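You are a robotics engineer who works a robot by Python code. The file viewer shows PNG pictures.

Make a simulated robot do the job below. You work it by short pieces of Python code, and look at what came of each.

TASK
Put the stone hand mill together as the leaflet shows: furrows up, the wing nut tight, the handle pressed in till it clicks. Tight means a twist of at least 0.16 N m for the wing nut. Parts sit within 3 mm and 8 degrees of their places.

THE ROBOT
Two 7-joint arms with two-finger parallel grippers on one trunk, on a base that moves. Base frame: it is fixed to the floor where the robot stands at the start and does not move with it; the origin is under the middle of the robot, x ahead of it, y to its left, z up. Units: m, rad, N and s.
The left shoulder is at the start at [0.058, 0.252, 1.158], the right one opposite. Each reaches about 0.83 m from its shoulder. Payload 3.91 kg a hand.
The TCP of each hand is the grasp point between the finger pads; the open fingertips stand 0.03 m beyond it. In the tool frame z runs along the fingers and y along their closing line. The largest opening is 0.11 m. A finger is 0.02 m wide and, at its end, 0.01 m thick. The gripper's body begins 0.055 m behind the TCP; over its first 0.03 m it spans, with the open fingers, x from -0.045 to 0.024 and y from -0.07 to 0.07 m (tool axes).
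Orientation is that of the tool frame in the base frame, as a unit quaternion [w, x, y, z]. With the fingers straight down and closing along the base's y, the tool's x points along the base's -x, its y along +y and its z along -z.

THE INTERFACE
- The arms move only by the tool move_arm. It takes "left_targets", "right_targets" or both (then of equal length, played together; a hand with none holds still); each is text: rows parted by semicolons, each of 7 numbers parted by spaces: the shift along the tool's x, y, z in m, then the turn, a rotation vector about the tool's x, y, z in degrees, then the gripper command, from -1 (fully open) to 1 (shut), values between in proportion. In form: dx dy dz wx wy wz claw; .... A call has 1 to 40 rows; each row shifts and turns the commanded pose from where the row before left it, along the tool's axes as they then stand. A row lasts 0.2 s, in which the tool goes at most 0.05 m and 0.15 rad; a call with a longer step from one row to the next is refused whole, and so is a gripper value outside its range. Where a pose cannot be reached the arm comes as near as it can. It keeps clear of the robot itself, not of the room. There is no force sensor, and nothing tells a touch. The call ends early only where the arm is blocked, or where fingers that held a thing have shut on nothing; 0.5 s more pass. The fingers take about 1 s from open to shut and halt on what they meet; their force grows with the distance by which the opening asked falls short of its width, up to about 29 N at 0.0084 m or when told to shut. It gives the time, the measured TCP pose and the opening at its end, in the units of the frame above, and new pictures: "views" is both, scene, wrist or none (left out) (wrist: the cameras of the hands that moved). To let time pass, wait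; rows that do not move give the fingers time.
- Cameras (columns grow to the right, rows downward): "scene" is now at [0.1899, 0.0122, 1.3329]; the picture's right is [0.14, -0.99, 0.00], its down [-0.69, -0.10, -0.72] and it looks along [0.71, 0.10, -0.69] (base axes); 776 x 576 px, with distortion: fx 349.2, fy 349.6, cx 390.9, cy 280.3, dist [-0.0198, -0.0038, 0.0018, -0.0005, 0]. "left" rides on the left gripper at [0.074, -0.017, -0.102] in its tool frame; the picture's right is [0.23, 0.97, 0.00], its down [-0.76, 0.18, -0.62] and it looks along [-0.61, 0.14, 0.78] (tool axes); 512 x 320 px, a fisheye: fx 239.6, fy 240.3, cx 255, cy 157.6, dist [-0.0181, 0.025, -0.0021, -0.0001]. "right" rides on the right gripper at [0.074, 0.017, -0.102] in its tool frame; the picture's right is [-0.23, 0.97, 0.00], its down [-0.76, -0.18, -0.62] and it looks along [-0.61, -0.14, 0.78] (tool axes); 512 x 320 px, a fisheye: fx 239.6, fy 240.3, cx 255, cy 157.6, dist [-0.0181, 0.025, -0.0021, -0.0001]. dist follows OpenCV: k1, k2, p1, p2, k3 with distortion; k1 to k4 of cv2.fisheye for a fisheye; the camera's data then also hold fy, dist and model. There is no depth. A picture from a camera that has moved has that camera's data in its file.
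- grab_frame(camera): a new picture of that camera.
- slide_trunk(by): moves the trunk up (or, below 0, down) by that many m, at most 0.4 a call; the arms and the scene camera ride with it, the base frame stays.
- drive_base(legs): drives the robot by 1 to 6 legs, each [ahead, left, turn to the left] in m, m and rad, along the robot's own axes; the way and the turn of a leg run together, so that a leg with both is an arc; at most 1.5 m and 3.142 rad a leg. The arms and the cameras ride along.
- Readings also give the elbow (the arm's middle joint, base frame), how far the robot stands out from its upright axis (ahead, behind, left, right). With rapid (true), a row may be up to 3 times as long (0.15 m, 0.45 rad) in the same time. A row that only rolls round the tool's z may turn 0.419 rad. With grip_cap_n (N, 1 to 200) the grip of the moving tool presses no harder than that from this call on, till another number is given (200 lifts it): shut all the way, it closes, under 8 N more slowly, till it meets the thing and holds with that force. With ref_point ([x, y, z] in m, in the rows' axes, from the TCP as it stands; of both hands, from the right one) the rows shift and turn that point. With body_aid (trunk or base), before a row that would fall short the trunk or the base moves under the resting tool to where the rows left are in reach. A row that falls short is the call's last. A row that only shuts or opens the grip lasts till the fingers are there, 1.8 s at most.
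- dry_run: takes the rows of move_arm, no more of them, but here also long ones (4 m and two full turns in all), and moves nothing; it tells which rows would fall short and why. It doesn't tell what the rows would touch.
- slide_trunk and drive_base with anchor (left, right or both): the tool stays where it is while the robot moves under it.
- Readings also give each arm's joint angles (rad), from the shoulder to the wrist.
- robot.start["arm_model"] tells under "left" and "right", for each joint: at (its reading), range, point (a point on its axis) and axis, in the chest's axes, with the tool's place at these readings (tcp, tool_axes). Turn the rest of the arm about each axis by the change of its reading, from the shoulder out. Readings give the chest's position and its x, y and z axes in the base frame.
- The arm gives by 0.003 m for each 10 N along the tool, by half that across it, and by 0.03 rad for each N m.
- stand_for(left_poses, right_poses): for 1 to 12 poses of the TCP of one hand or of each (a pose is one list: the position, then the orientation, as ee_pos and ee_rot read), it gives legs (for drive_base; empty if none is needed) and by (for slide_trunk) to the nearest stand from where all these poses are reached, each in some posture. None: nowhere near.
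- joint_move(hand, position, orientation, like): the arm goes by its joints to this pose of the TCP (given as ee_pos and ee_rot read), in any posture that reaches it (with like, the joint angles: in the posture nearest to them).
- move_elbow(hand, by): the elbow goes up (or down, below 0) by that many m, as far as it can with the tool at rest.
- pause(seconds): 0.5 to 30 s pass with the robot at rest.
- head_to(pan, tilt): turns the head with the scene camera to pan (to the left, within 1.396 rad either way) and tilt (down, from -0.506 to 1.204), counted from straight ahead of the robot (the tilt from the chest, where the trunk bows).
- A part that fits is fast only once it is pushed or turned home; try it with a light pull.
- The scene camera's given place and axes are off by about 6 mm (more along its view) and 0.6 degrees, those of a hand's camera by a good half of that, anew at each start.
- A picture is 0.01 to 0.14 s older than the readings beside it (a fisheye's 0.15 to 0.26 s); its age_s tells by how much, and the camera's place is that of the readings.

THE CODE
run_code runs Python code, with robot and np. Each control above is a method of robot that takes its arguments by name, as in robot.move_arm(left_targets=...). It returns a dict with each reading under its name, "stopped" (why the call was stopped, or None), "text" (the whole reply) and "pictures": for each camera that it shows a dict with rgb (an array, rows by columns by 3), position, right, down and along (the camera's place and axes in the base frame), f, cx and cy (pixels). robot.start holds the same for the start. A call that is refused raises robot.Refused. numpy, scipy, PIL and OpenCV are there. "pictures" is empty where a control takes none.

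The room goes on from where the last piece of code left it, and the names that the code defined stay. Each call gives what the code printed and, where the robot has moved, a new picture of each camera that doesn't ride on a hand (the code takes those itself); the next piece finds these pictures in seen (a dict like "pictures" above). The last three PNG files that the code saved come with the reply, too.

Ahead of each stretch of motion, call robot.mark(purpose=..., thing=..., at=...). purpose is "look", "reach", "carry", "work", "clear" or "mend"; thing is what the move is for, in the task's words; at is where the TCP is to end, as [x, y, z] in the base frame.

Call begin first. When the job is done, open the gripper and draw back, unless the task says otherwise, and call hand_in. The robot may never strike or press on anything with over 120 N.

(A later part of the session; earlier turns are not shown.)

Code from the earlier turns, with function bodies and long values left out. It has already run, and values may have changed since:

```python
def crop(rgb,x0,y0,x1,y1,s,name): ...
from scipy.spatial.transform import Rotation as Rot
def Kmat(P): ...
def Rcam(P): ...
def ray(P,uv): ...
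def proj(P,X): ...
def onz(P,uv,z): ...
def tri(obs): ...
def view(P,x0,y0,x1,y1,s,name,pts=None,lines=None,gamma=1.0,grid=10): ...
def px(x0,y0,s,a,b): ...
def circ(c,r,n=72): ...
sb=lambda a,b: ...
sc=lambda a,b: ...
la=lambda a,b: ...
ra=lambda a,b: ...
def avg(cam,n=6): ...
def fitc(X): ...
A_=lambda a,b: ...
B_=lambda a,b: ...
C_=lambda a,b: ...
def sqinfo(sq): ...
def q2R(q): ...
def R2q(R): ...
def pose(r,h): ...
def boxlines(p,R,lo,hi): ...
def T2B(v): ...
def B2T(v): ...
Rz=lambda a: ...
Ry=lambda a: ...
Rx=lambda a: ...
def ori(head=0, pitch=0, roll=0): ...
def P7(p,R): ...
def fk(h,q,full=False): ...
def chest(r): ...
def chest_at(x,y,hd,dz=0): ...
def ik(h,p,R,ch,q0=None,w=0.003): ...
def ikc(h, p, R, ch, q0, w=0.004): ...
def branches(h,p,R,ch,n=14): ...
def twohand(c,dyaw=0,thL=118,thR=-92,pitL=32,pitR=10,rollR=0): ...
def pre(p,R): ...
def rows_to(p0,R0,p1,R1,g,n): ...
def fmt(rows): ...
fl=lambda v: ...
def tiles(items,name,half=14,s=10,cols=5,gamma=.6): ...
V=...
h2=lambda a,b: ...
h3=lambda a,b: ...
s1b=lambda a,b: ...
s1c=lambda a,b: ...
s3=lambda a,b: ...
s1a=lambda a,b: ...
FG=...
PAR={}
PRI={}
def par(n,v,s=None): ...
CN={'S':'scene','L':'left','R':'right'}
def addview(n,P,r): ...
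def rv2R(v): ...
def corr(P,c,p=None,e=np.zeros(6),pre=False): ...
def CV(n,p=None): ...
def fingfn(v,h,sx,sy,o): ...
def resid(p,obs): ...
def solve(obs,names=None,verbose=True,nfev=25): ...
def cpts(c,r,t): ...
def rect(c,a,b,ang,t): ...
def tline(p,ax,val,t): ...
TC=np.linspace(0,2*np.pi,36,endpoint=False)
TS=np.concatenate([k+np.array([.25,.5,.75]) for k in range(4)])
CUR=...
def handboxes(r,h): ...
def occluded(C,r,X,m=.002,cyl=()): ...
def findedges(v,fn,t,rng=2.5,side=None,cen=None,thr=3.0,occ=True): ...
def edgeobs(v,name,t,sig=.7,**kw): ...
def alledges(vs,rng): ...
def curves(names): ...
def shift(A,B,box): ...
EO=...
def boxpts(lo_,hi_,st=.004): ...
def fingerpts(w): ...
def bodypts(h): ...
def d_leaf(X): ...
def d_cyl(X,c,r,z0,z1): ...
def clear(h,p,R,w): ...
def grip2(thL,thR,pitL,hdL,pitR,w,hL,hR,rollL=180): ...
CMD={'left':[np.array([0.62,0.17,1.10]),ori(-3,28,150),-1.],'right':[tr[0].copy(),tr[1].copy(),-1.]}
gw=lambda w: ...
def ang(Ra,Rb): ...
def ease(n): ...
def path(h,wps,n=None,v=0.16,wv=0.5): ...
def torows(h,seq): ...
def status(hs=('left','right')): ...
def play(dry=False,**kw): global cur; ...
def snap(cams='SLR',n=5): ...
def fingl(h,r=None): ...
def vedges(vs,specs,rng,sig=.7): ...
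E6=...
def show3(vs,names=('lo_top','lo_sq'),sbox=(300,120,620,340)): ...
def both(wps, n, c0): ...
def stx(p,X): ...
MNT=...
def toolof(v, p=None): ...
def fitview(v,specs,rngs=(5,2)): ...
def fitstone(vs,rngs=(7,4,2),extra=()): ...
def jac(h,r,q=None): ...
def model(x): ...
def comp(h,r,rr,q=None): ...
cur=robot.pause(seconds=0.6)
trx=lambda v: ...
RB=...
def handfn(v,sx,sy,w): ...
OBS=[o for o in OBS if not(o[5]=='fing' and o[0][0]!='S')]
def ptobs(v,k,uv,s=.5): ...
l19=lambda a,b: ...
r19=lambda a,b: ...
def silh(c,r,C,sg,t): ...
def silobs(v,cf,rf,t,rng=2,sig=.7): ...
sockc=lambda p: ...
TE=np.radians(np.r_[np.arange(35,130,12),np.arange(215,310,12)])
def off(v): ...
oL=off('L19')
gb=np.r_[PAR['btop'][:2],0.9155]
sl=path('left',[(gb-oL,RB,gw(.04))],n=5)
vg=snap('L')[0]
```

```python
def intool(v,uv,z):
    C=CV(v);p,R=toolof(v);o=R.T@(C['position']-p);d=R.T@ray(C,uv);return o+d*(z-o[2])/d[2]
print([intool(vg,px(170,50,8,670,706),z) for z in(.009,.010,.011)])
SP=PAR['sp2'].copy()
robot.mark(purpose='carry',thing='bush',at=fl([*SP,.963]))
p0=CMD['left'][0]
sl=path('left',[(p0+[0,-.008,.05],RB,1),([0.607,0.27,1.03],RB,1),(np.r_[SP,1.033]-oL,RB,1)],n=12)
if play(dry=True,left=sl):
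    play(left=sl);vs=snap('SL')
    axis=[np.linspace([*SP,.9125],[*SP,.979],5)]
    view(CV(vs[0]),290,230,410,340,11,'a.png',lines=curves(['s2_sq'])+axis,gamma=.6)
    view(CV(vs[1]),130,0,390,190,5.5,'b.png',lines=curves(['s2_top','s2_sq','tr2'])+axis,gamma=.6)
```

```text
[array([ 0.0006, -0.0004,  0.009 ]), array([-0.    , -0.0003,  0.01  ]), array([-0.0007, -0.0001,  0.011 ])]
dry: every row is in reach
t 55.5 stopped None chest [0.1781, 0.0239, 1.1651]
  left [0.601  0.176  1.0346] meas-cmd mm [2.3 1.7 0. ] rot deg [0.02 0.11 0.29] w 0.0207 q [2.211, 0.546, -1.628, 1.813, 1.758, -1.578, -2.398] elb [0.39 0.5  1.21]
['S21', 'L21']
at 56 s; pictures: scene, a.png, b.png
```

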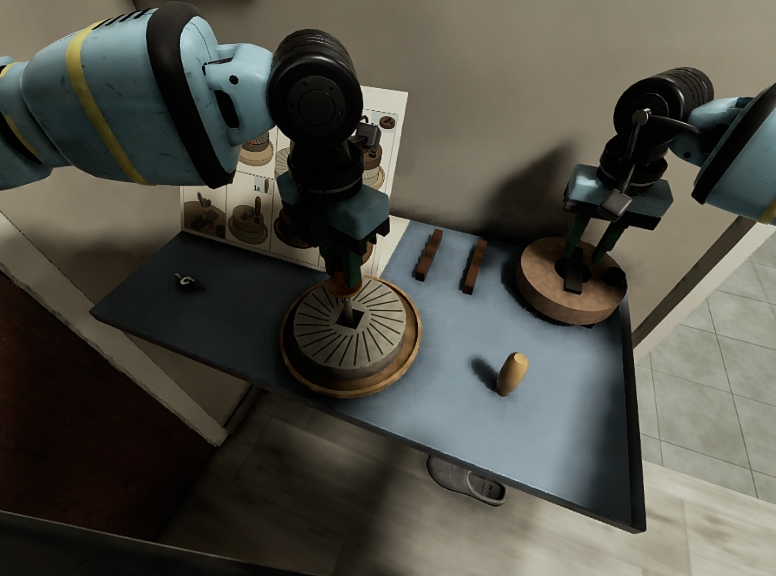

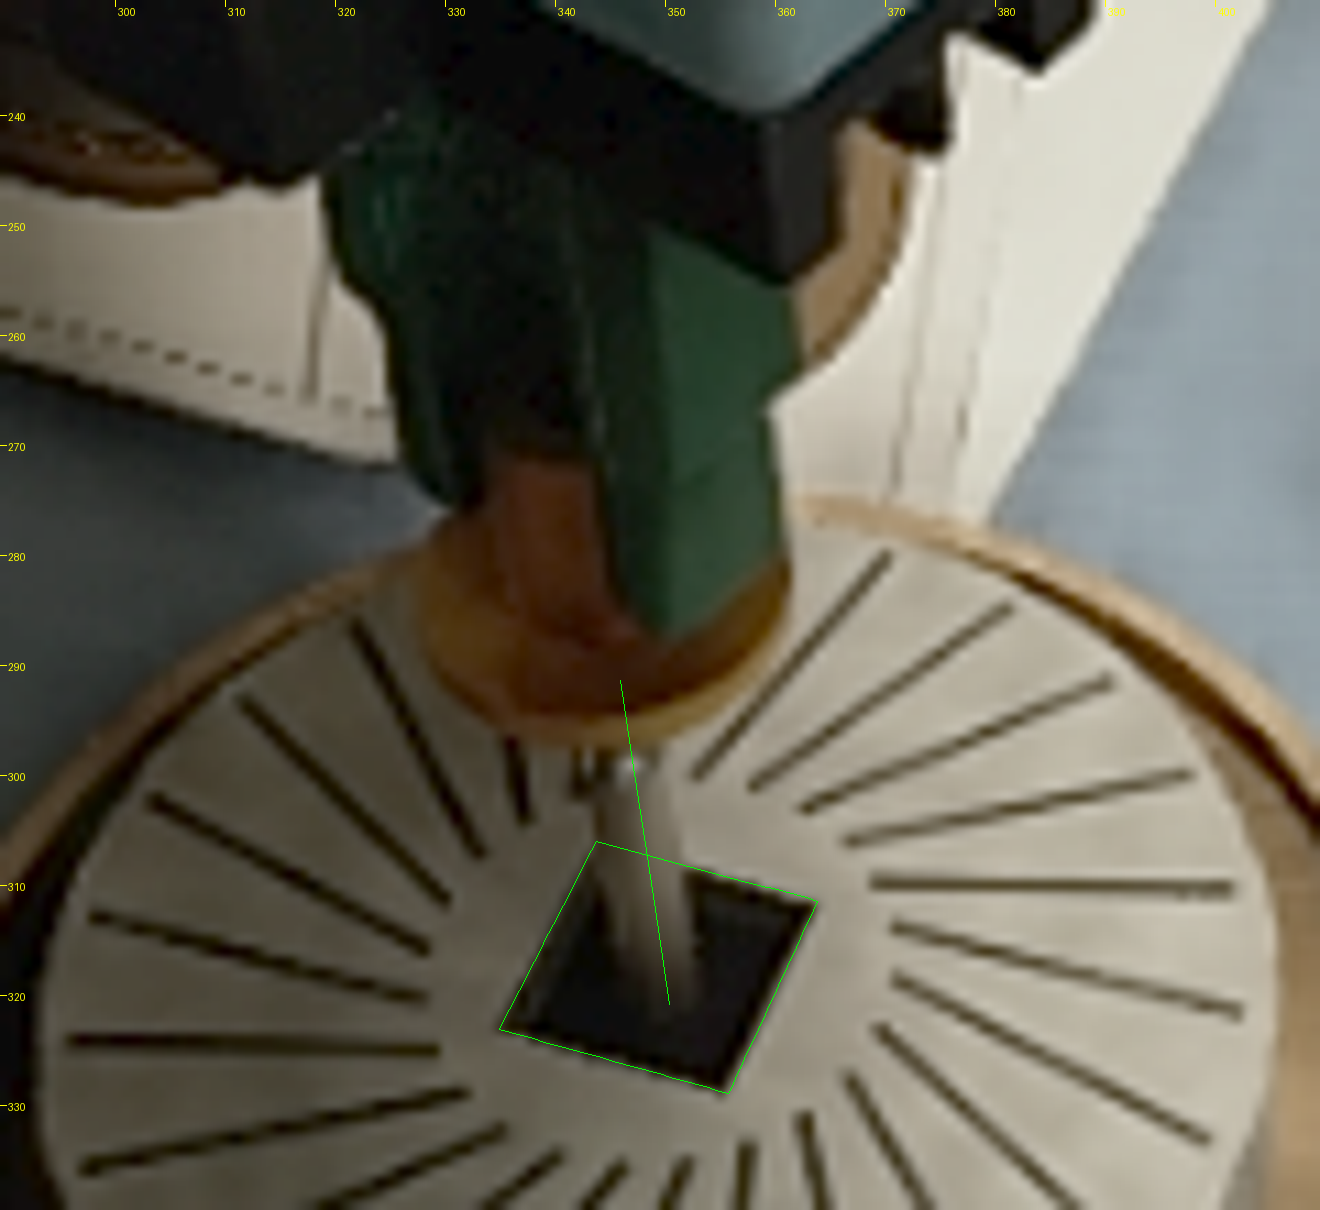

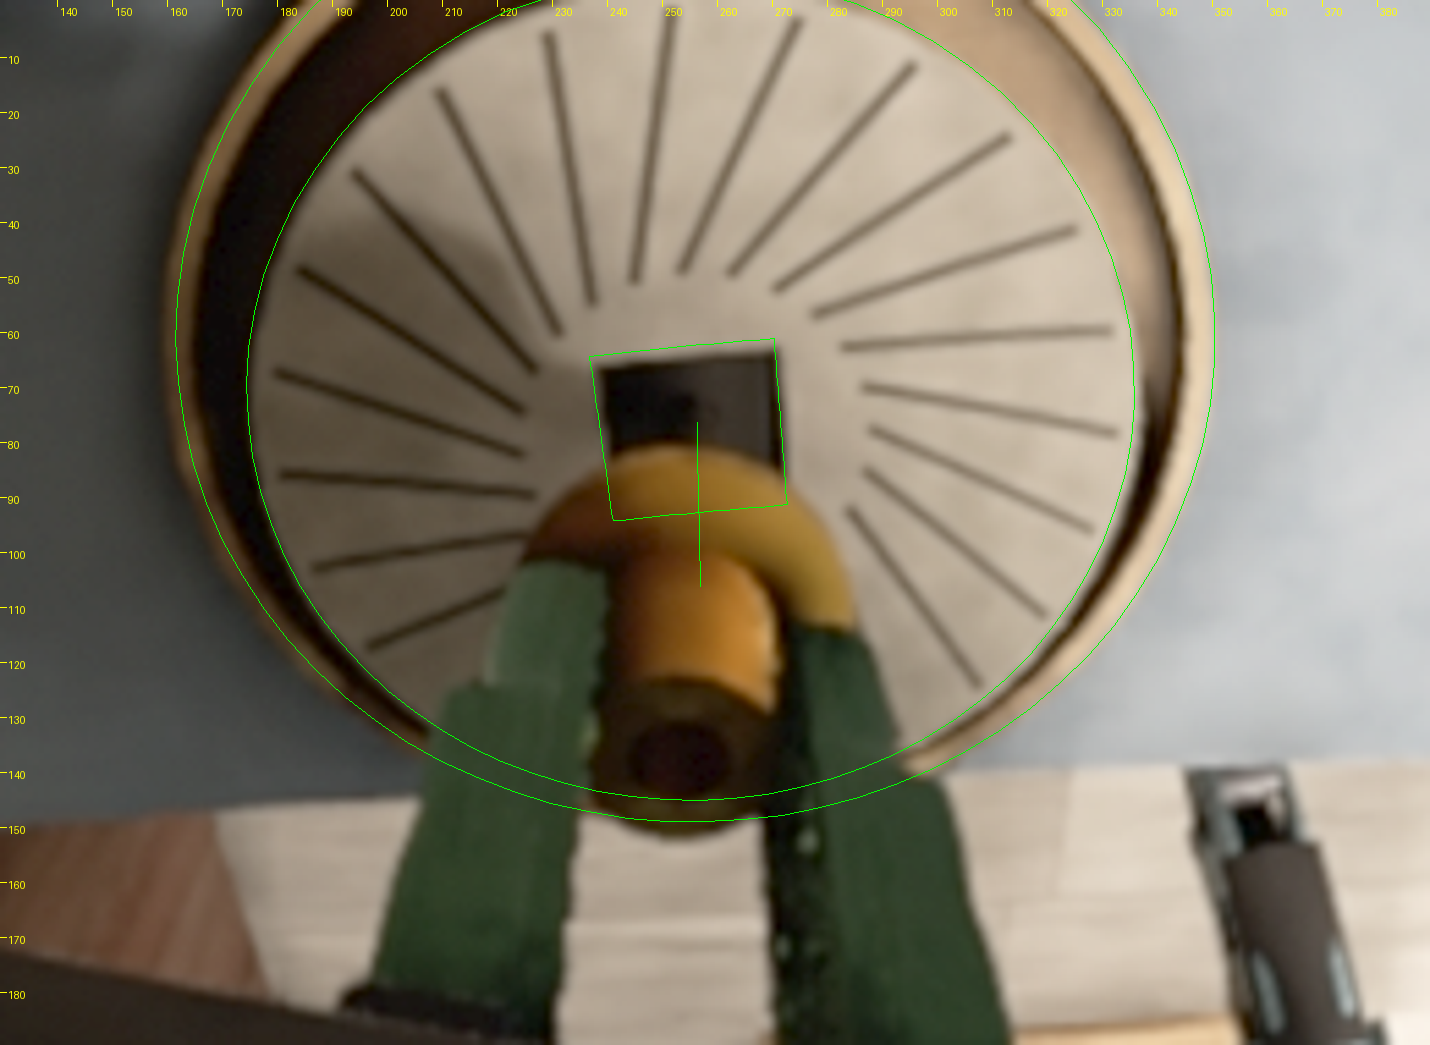

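```python
par('hb',[SP[0]+.002,SP[1]+.002,0.990],[.01]*3);par('hbd',[.033,.004,.022,.011],[.001,.0007,.0004,.0004])
CUR['hb_bot']=lambda p,t:cpts(p['hb'],p['hbd'][2],t);CUR['hb_fl']=lambda p,t:cpts(p['hb']+[0,0,p['hbd'][1]],p['hbd'][2],t);CUR['hb_top']=lambda p,t:cpts(p['hb']+[0,0,p['hbd'][0]],p['hbd'][3],t)
mill=[('tr2',TC,-1),('s2_top',TC,None),('s2_sq',TS,None)]
for v in vs: PRI['v_'+v]=(np.zeros(6),np.array([.001]*3+[.0015]*3))
for rng in(4,2):
    E=vedges(vs,mill,rng)+vedges(vs,[('hb_bot',TC,1)],rng)+silobs(vs[0],lambda p:p['sp2'],lambda p:p['spr'][0],np.linspace(.925,.955,8))+[(vs[1],(lambda p:(p['hb']+[0,0,p['hbd'][0]])[None]),np.array([px(170,50,8,670,706)]),None,.4,'h')]
    solve(E,names=['hb','hbd']+['v_'+v for v in vs],verbose=rng<3)
off(vs[1]);print(PAR['hb'][:2]-SP,[PAR['v_'+v] for v in vs])
view(CV(vs[0]),310,260,390,340,14,'a.png',lines=curves(['s2_sq','hb_bot','hb_fl'])+axis,gamma=.6)
view(CV(vs[1]),190,40,320,170,8,'b.png',lines=curves(['s2_top','s2_sq','hb_bot','hb_top'])+axis,gamma=.6)
```

```text
cost 53.097765439216 161
hb [0.6007 0.1762 0.9898] +- [0.0003 0.0003 0.0007]
hbd [0.0342 0.004  0.0221 0.011 ] +- [0.0007 0.0007 0.0003 0.0004]
L21 tool [0.6019 0.1757 1.036 ] off mm [3.2 1.4 1.4] [0.09 0.11 0.16]
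[0.0035 0.0025] [array([ 0.0002, -0.0004, -0.0008,  0.0008,  0.0002, -0.0001]), array([-0.0007, -0.0005, -0.0017,  0.0002, -0.0008, -0.0005])]
at 56 s; pictures: a.png, b.png
```

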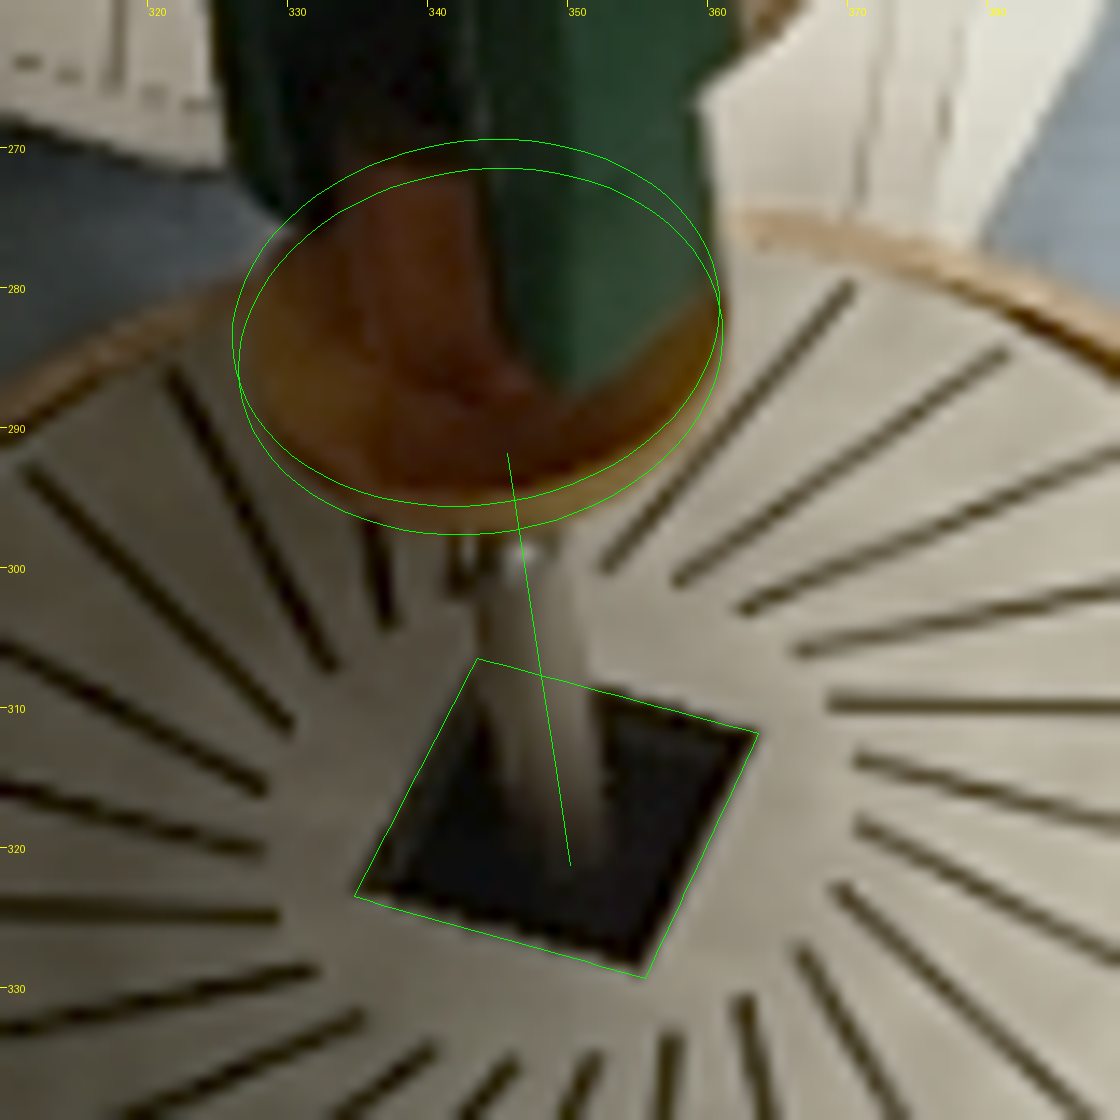

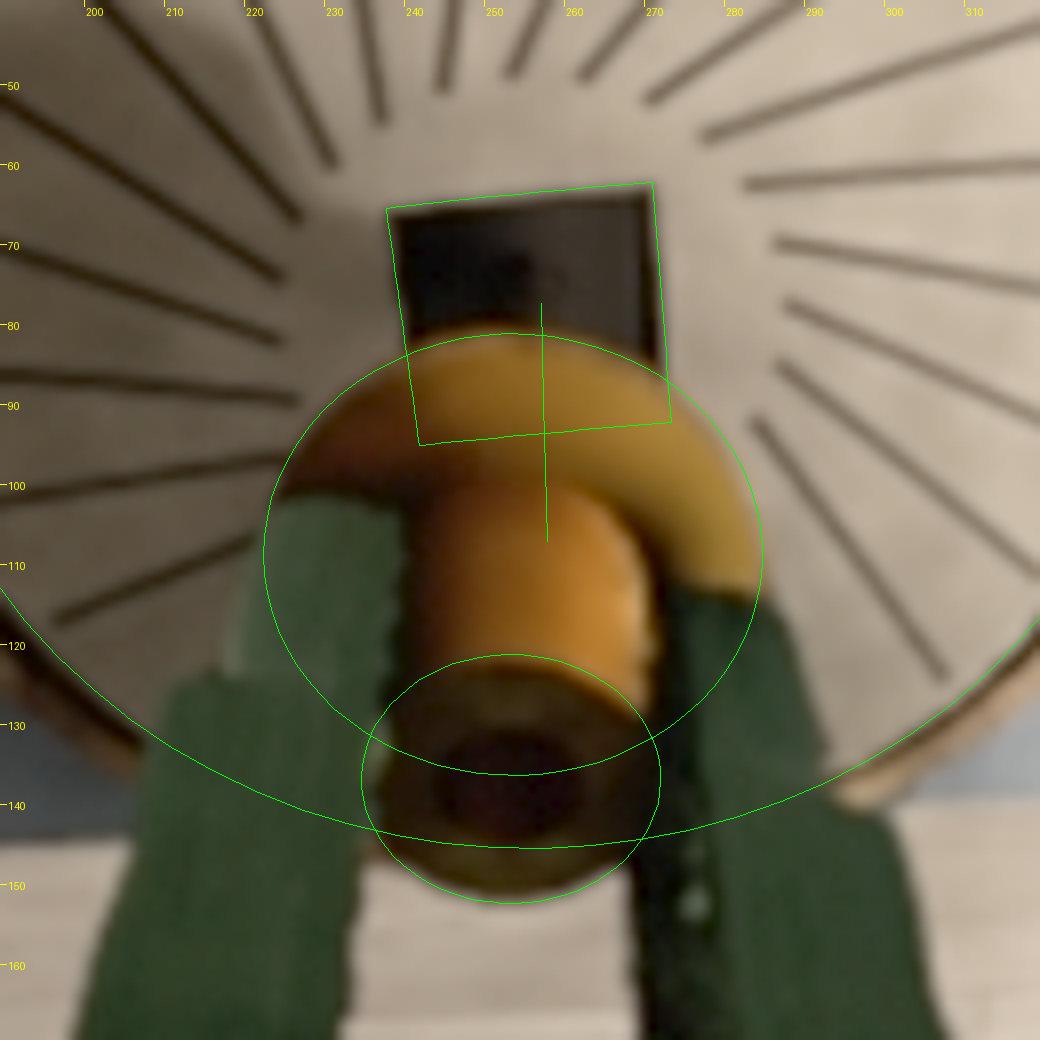

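```python
def rel(h,d,n,g=None,R=None): return path(h,[(CMD[h][0]+d,CMD[h][1] if R is None else R,CMD[h][2] if g is None else g)],n=n)
def fitbush(vs):
    for v in vs: PRI['v_'+v]=(np.zeros(6),np.array([.001]*3+[.0015]*3))
    PRI['hb']=(PAR['hb'].copy(),np.ones(3)*.01)
    for rng in(4,2):
        E=vedges(vs,mill[:2],rng)+vedges(vs,[('hb_bot',TC,1)],rng)+silobs(vs[0],lambda p:p['sp2'],lambda p:p['spr'][0],np.linspace(.921,max(.922,PAR['hb'][2]-.035),8))+[(vs[1],(lambda p:(p['hb']+[0,0,p['hbd'][0]])[None]),np.array([px(170,50,8,670,706)]),None,.4,'h')]
        solve(E,names=['hb']+['v_'+v for v in vs],verbose=False)
    off(vs[1]);print('bush',PAR['hb'],PAR['hb'][:2]-SP)
    view(CV(vs[0]),310,260,390,340,12,'a.png',lines=curves(['hb_bot'])+axis,gamma=.6)
    view(CV(vs[1]),160,20,350,190,6,'b.png',lines=curves(['s2_top','hb_bot','hb_top'])+axis,gamma=.6)
d=np.r_[SP,.9825]-PAR['hb']
play(left=rel('left',d,2));PAR['hb']=PAR['hb']+d
vs=snap('SL');fitbush(vs)
```

```text
t 56.2 stopped None chest [0.178, 0.0241, 1.1651]
  left [0.596  0.1737 1.0276] meas-cmd mm [0.8 1.9 0.3] rot deg [0.02 0.11 0.29] w 0.0207 q [2.199, 0.548, -1.632, 1.831, 1.745, -1.566, -2.381] elb [0.39 0.51 1.21]
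['S22', 'L22']
L22 tool [0.5989 0.1729 1.0303] off mm [3.7 1.2 3. ] [-0.12  0.15  0.32]
bush [0.597  0.1735 0.982 ] [-0.0002 -0.0001]
at 56 s; pictures: scene, a.png, b.png
```

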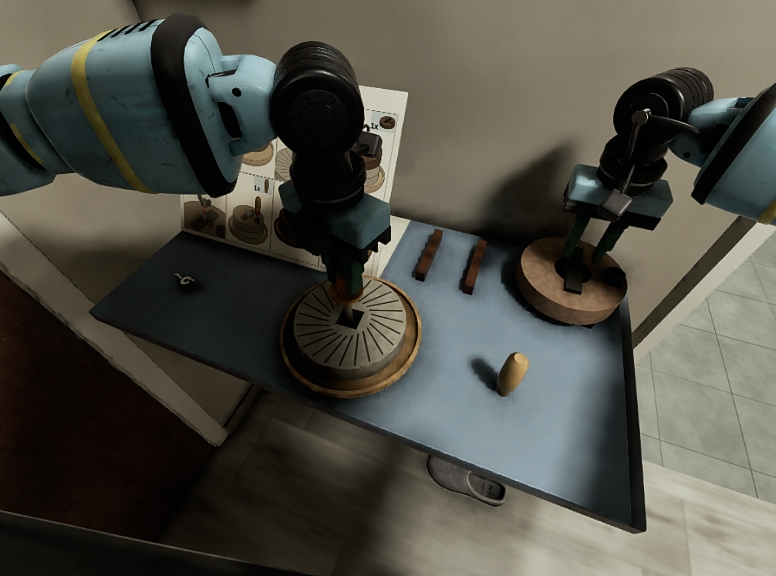

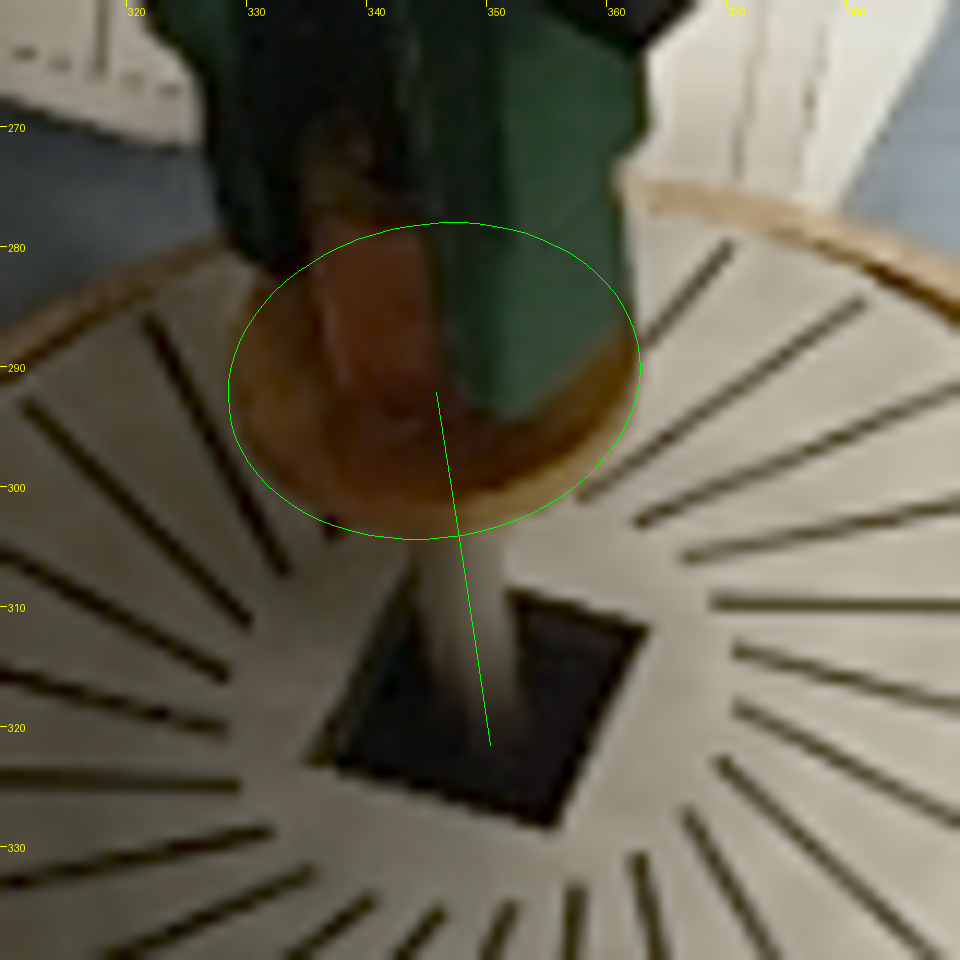

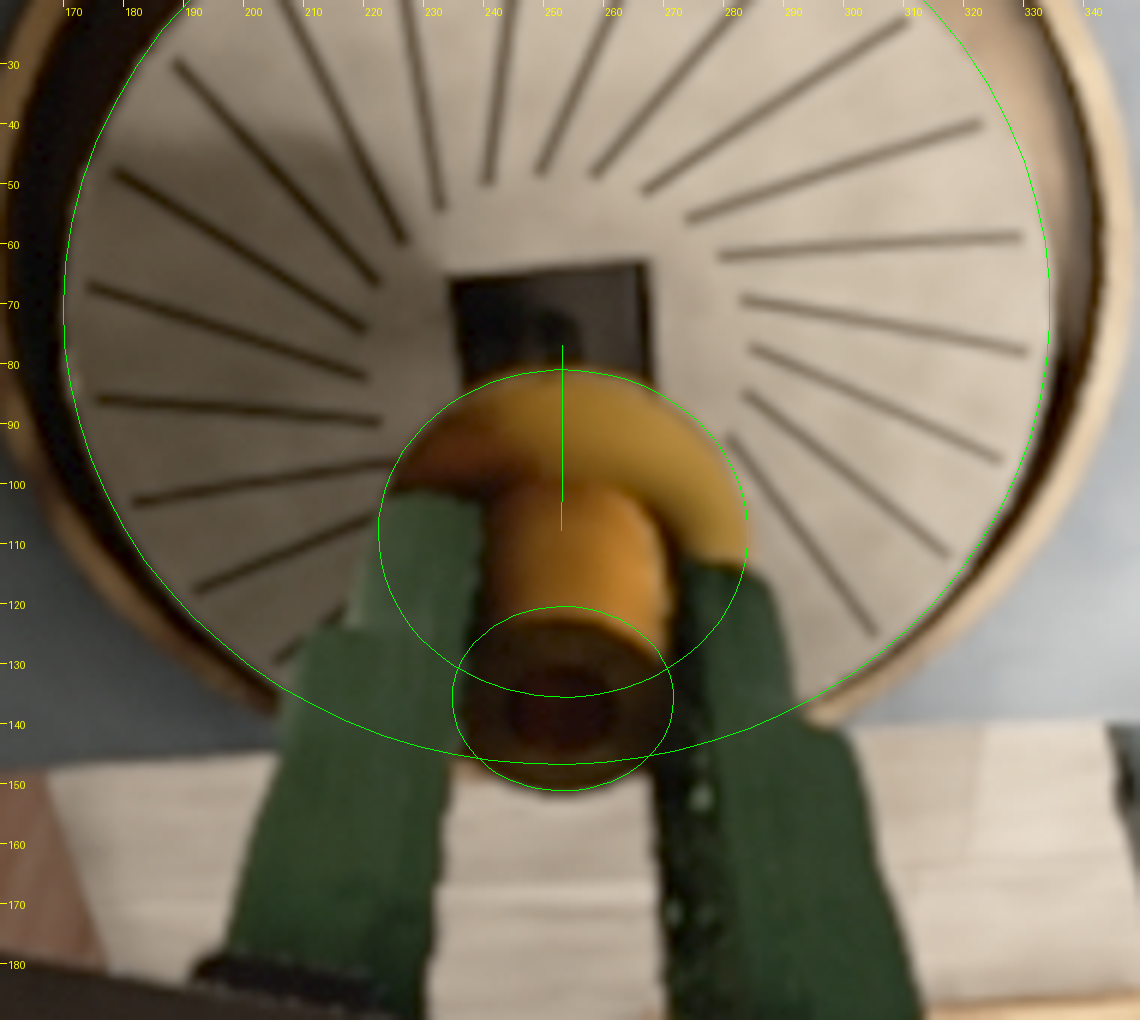

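```python
play(left=rel('left',[-.0004,0,-.014],4))
dz=lambda h:cur[h+'_ee_pos'][2]-CMD[h][0][2]
if dz('left')<.004 and not cur['stopped']:
    play(left=rel('left',[0,0,-.016],3))
    if dz('left')<.004 and not cur['stopped']:
        play(left=rel('left',[0,0,0.959-CMD['left'][0][2]],6))
vs=snap('SL')
view(CV(vs[0]),300,260,400,350,11,'a.png',gamma=.6)
view(CV(vs[1]),130,10,380,200,5.5,'b.png',lines=curves(['s2_top']),gamma=.6)
```

```text
t 57.2 stopped None chest [0.1775, 0.0257, 1.1666]
  left [0.5953 0.1731 1.026 ] meas-cmd mm [ 0.5  1.3 12.7] rot deg [ 0.14 -0.97  0.4 ] w 0.0206 q [2.192, 0.55, -1.632, 1.845, 1.723, -1.56, -2.368] elb [0.4  0.51 1.21]
['S23', 'L23']
at 57 s; pictures: scene, a.png, b.png
```

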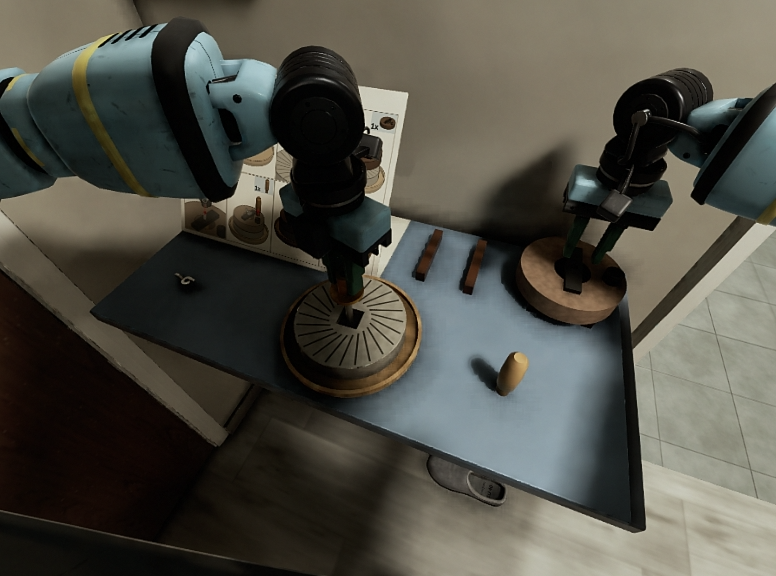

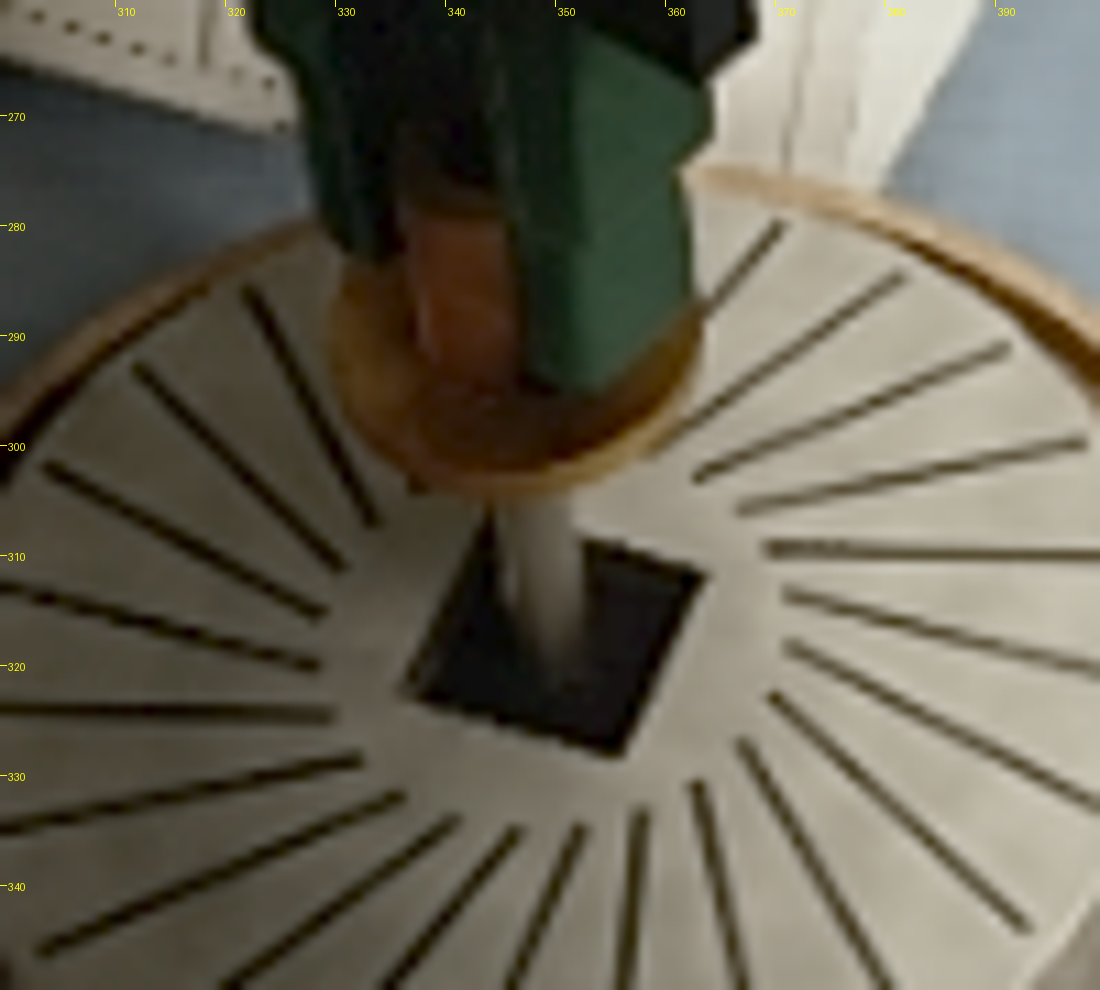

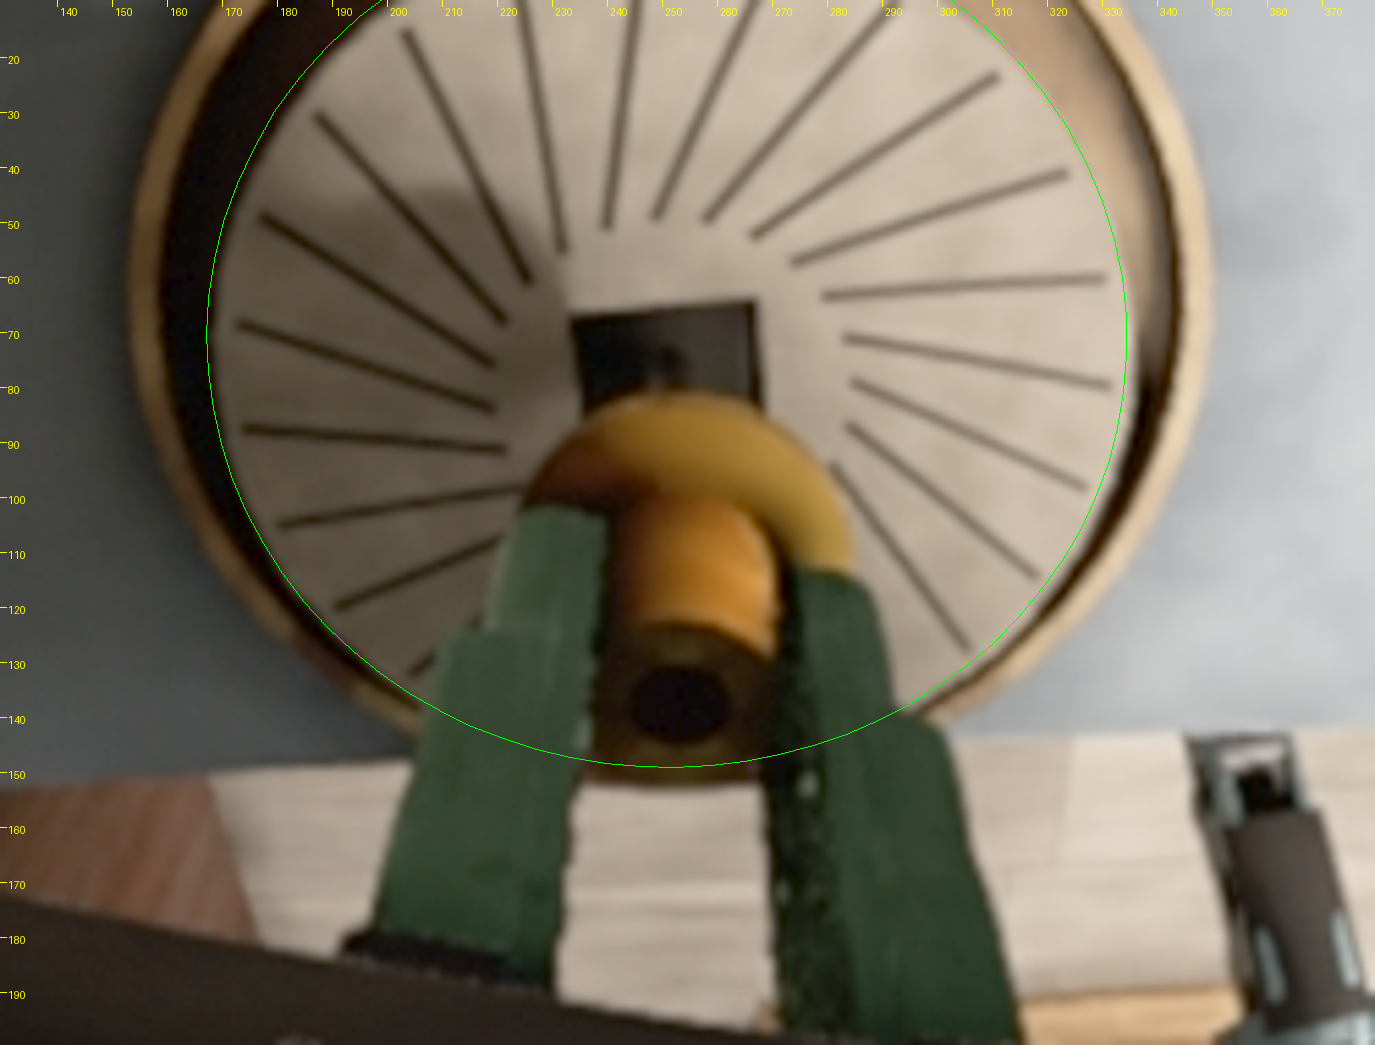

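```python
for v in('S21','S22','S23'): print(v,shift(V['S19'][0],V[v][0],(305,325,400,365)),shift(V['S19'][0],V[v][0],(368,280,402,325)))
print('S16->S19 static',shift(V['S16'][0],V['S19'][0],(500,345,535,400)),shift(V['S2'][0],V['S19'][0],(500,345,535,400)))
c=(346,296)
tiles([(V[v][0],c,v) for v in('S2','S4','S16','S18','S19','S23')],'a.png',half=20,s=13,cols=3,gamma=.6)
view(CV('L19'),450,75,512,150,14,'b.png',lines=axis+[silh(SP,.005,CV('L19')['position'],sg,np.linspace(.912,.965,5)) for sg in(1,-1)]+curves(['s2_sq']),gamma=.6)
```

```text
S21 [-0.1161  0.0224] [-0.1035  0.0379]
S22 [0.0063 0.0157] [0.0267 0.0188]
S23 [ 0.2425 -0.3094] [ 0.1524 -0.1821]
S16->S19 static [ 3.4209 -5.9559] [ 1.1073 -0.261 ]
at 57 s; pictures: a.png, b.png
```

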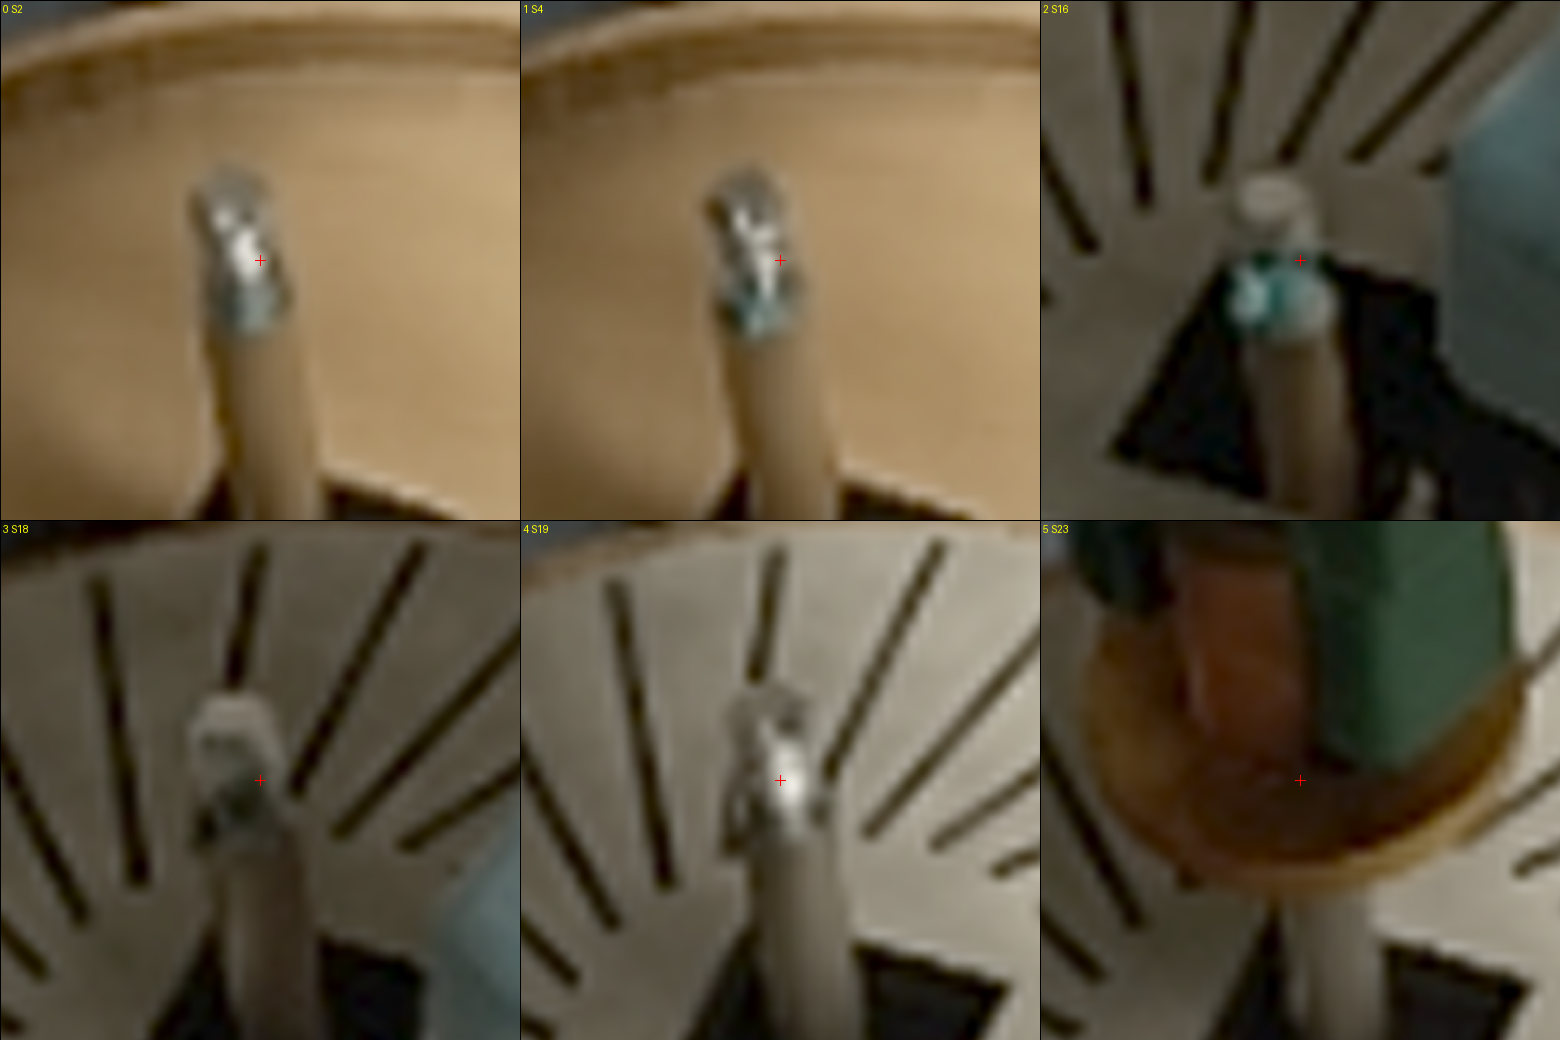

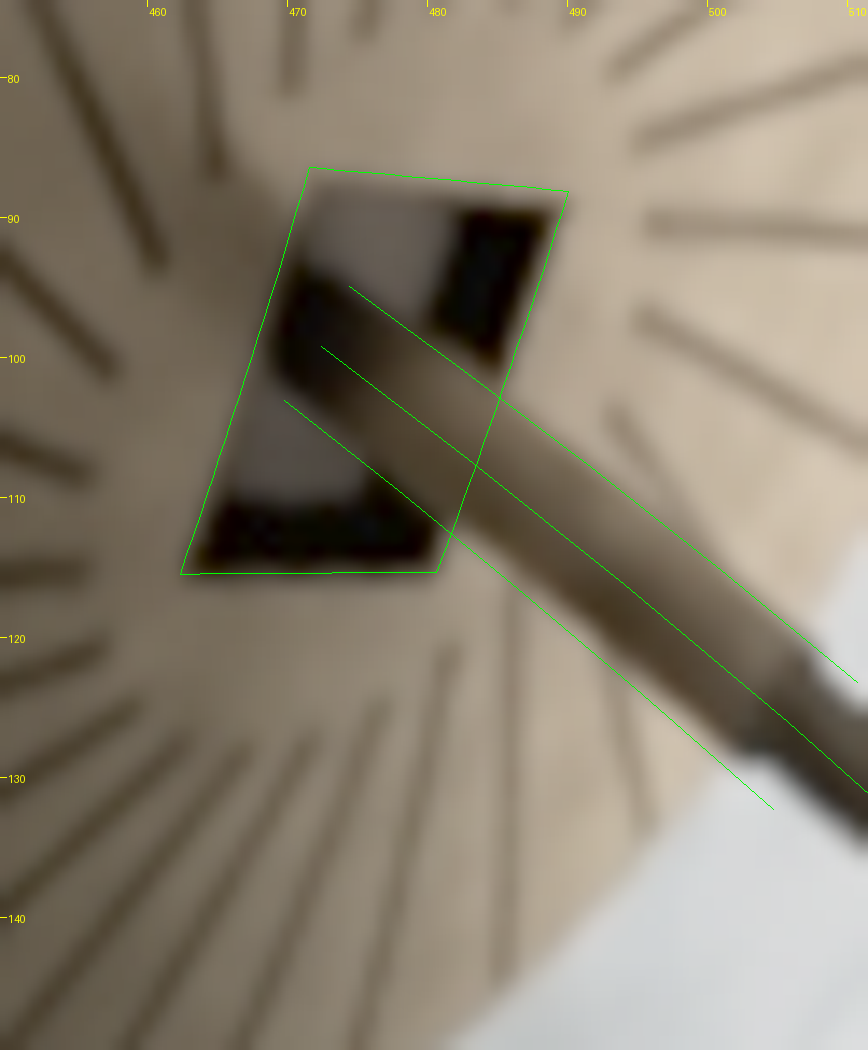

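```python
PAR['sp2']=PAR['st2'][:2].copy();par('ztip',[.980],[.002])
CUR['tr2']=lambda p,t:cpts([*p['st2'][:2],p['tr'][2]],p['tr'][3],t)
tipfn=lambda p:np.array([[*p['st2'][:2],p['ztip'][0]]])
par('rb_S',[0.],[.0005]);par('rb_L',[0.],[.0005])
for c in 'SL': CUR['s2_top'+c]=lambda p,t,c=c:cpts(p['st2'][:3],p['lo'][3]+p['rb_'+c][0],t)
par('hbt',[0,0,.044,0,0],[.002,.001,.002,.01,.005])   # bush bottom in left tool frame, tilt
def hbw(p,k,dz=0):
    o,R=toolof('L%d'%k,p);b=p['hbt'];return o+R@(b[:3]+dz*np.array([b[3],b[4],-1]))
ks=(21,22,23)
for k in ks: CUR['hb%d'%k]=lambda p,t,k=k:cpts(hbw(p,k),p['hbd'][2],t)
for rng in(3,1.8):
    E=[('S19',tipfn,np.array([[345.2,290.3]]),None,.3,'tip')]
    for v in['S19','L19']+[c+str(k) for k in ks for c in 'SL']: E+=vedges([v],[('s2_top'+v[0],TC,None),('s2_sq',TS if v[1:]=='19' else TS[[0,8,9,10,11]] if v[0]=='L' else TS[2:8],None)],rng)
    for k in ks:
        E+=vedges(['S%d'%k,'L%d'%k],[('hb%d'%k,TC,1)],rng)+[('L%d'%k,(lambda p,k=k:hbw(p,k,p['hbd'][0])[None]),np.array([px(170,50,8,670,706)]),None,.4,'h')]
    solve(E,names=['st2','ztip','hbt','hbd','rb_S','rb_L']+['v_'+v for v in{o[0] for o in E}],verbose=rng<2)
for k in ks: print(k,hbw(PAR,k),(hbw(PAR,k)[:2]-PAR['st2'][:2])*1e3,toolof('L%d'%k)[0])
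```

```text
cost 64.33213944894864 392
st2 [ 0.5968  0.1739  0.9203 -0.1055] +- [0.0004 0.0003 0.0005 0.0184]
ztip [0.9807] +- [0.0008]
hbt [-0.0005 -0.0001  0.0445 -0.0026  0.0006] +- [0.0003 0.0001 0.0007 0.009  0.004 ]
hbd [0.0336 0.004  0.0221 0.011 ] +- [0.0007 0.0007 0.0002 0.0004]
rb_S [-0.0002] +- [0.0001]
rb_L [-0.0004] +- [0.0002]
21 [0.5995 0.1756 0.9899] [2.6648 1.7613] [0.6    0.1752 1.0344]
22 [0.5971 0.1726 0.9846] [ 0.2642 -1.2264] [0.5976 0.1724 1.0291]
23 [0.5958 0.1718 0.9813] [-0.9701 -2.0364] [0.5955 0.1714 1.0258]
at 57 s; pictures: none, as the robot has not moved
```

```python
def fitbush(vs):
    k=int(vs[0][1:]);CUR['hb%d'%k]=lambda p,t,k=k:cpts(hbw(p,k),p['hbd'][2],t)
    for v in vs: PRI['v_'+v]=(np.zeros(6),np.array([.001]*3+[.0015]*3))
    for rng in(4,1.8):
        E=[]
        for v in vs: E+=vedges([v],[('s2_top'+v[0],TC,None)],rng)
        E+=vedges(vs[:1],[('hb%d'%k,TC,1)],min(rng,2.2))
        solve(E,names=['v_'+v for v in vs],verbose=False)
    b=hbw(PAR,k);print('bush',b,(b[:2]-PAR['st2'][:2])*1e3);return b
SP=PAR['st2'][:2].copy()
robot.mark(purpose='mend',thing='bush',at=fl([*SP,.965]))
play(left=rel('left',[.0005,.0016,.0125],3))
b=fitbush(snap('SL'))
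```

```text
t 58.2 stopped None chest [0.1791, 0.0241, 1.1659]
  left [0.5958 0.1754 1.0269] meas-cmd mm [0.5 2.  1.1] rot deg [-0.2   0.16  0.18] w 0.0209 q [2.19, 0.552, -1.627, 1.836, 1.738, -1.571, -2.381] elb [0.4  0.51 1.21]
['S24', 'L24']
bush [0.5958 0.173  0.9813] [-1.0201 -0.8452]
at 58 s; pictures: scene
```

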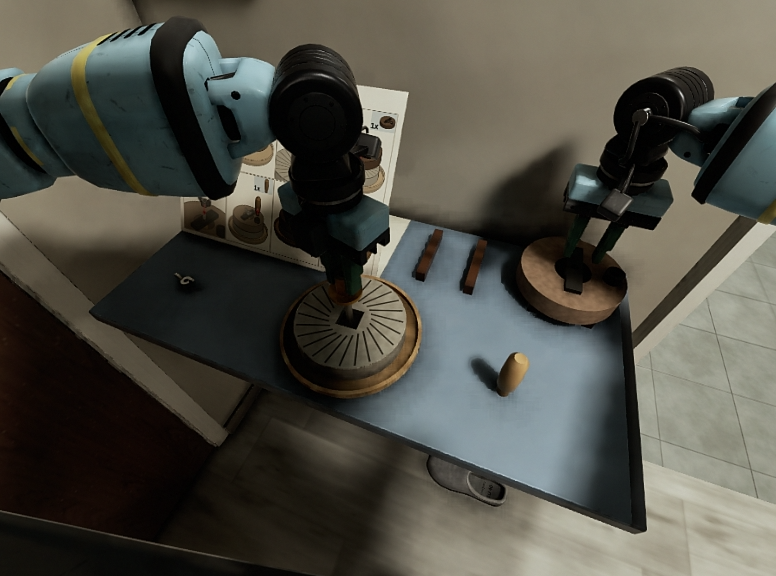

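```python
p0=CMD['left'][0]
play(left=[[p0+d,RB,1] for d in([.0013,.0012,.0007],[.0013,.0012,-.001],[.0013,.0012,-.004],[.0013,.0012,-.007])])
vs=snap('SL');b=fitbush(vs)
```

```text
t 59.3 stopped None chest [0.179, 0.0239, 1.166]
  left [0.5968 0.1745 1.0193] meas-cmd mm [ 0.2 -0.1  0.5] rot deg [-0.22  0.05  0.18] w 0.0209 q [2.178, 0.552, -1.632, 1.834, 1.724, -1.56, -2.382] elb [0.4  0.51 1.21]
['S25', 'L25']
bush [0.5969 0.1739 0.9745] [ 0.1135 -0.0062]
at 59 s; pictures: scene
```

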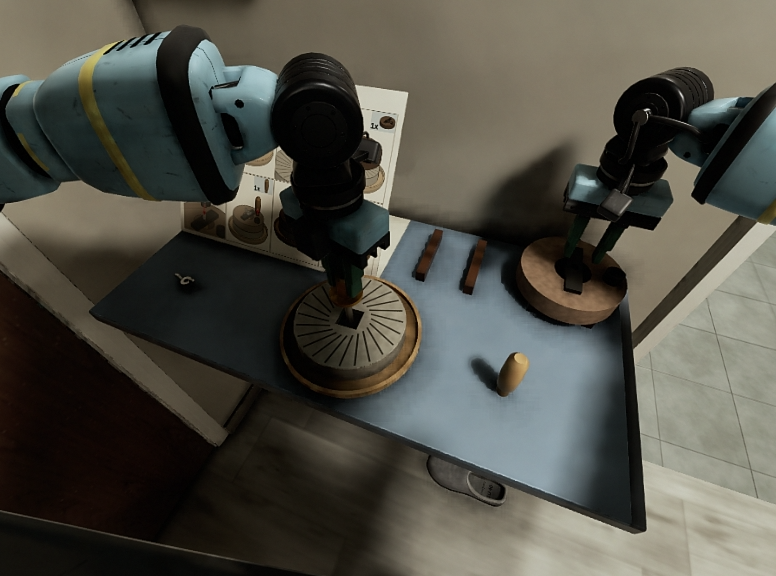

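```python
robot.mark(purpose='carry',thing='bush',at=fl([*SP,.965]))
play(left=rel('left',[0,0,-.02],4))
if dz('left')<.004 and not cur['stopped']:
    play(left=rel('left',[0,0,-.0385],6))
vs=snap('SL');b=fitbush(vs)
view(CV(vs[0]),300,260,400,350,11,'a.png',gamma=.6)
view(CV(vs[1]),130,10,380,200,5.5,'b.png',lines=curves(['s2_top']),gamma=.6)
```

```text
t 60.3 stopped None chest [0.1768, 0.025, 1.1681]
  left [0.5964 0.1739 1.0093] meas-cmd mm [-0.2 -0.7 10.5] rot deg [-0.16 -0.2   0.29] w 0.0209 q [2.164, 0.552, -1.653, 1.838, 1.703, -1.536, -2.381] elb [0.4  0.51 1.21]
['S26', 'L26']
bush [0.5961 0.1736 0.9643] [-0.7663 -0.2417]
at 60 s; pictures: scene, a.png, b.png
```

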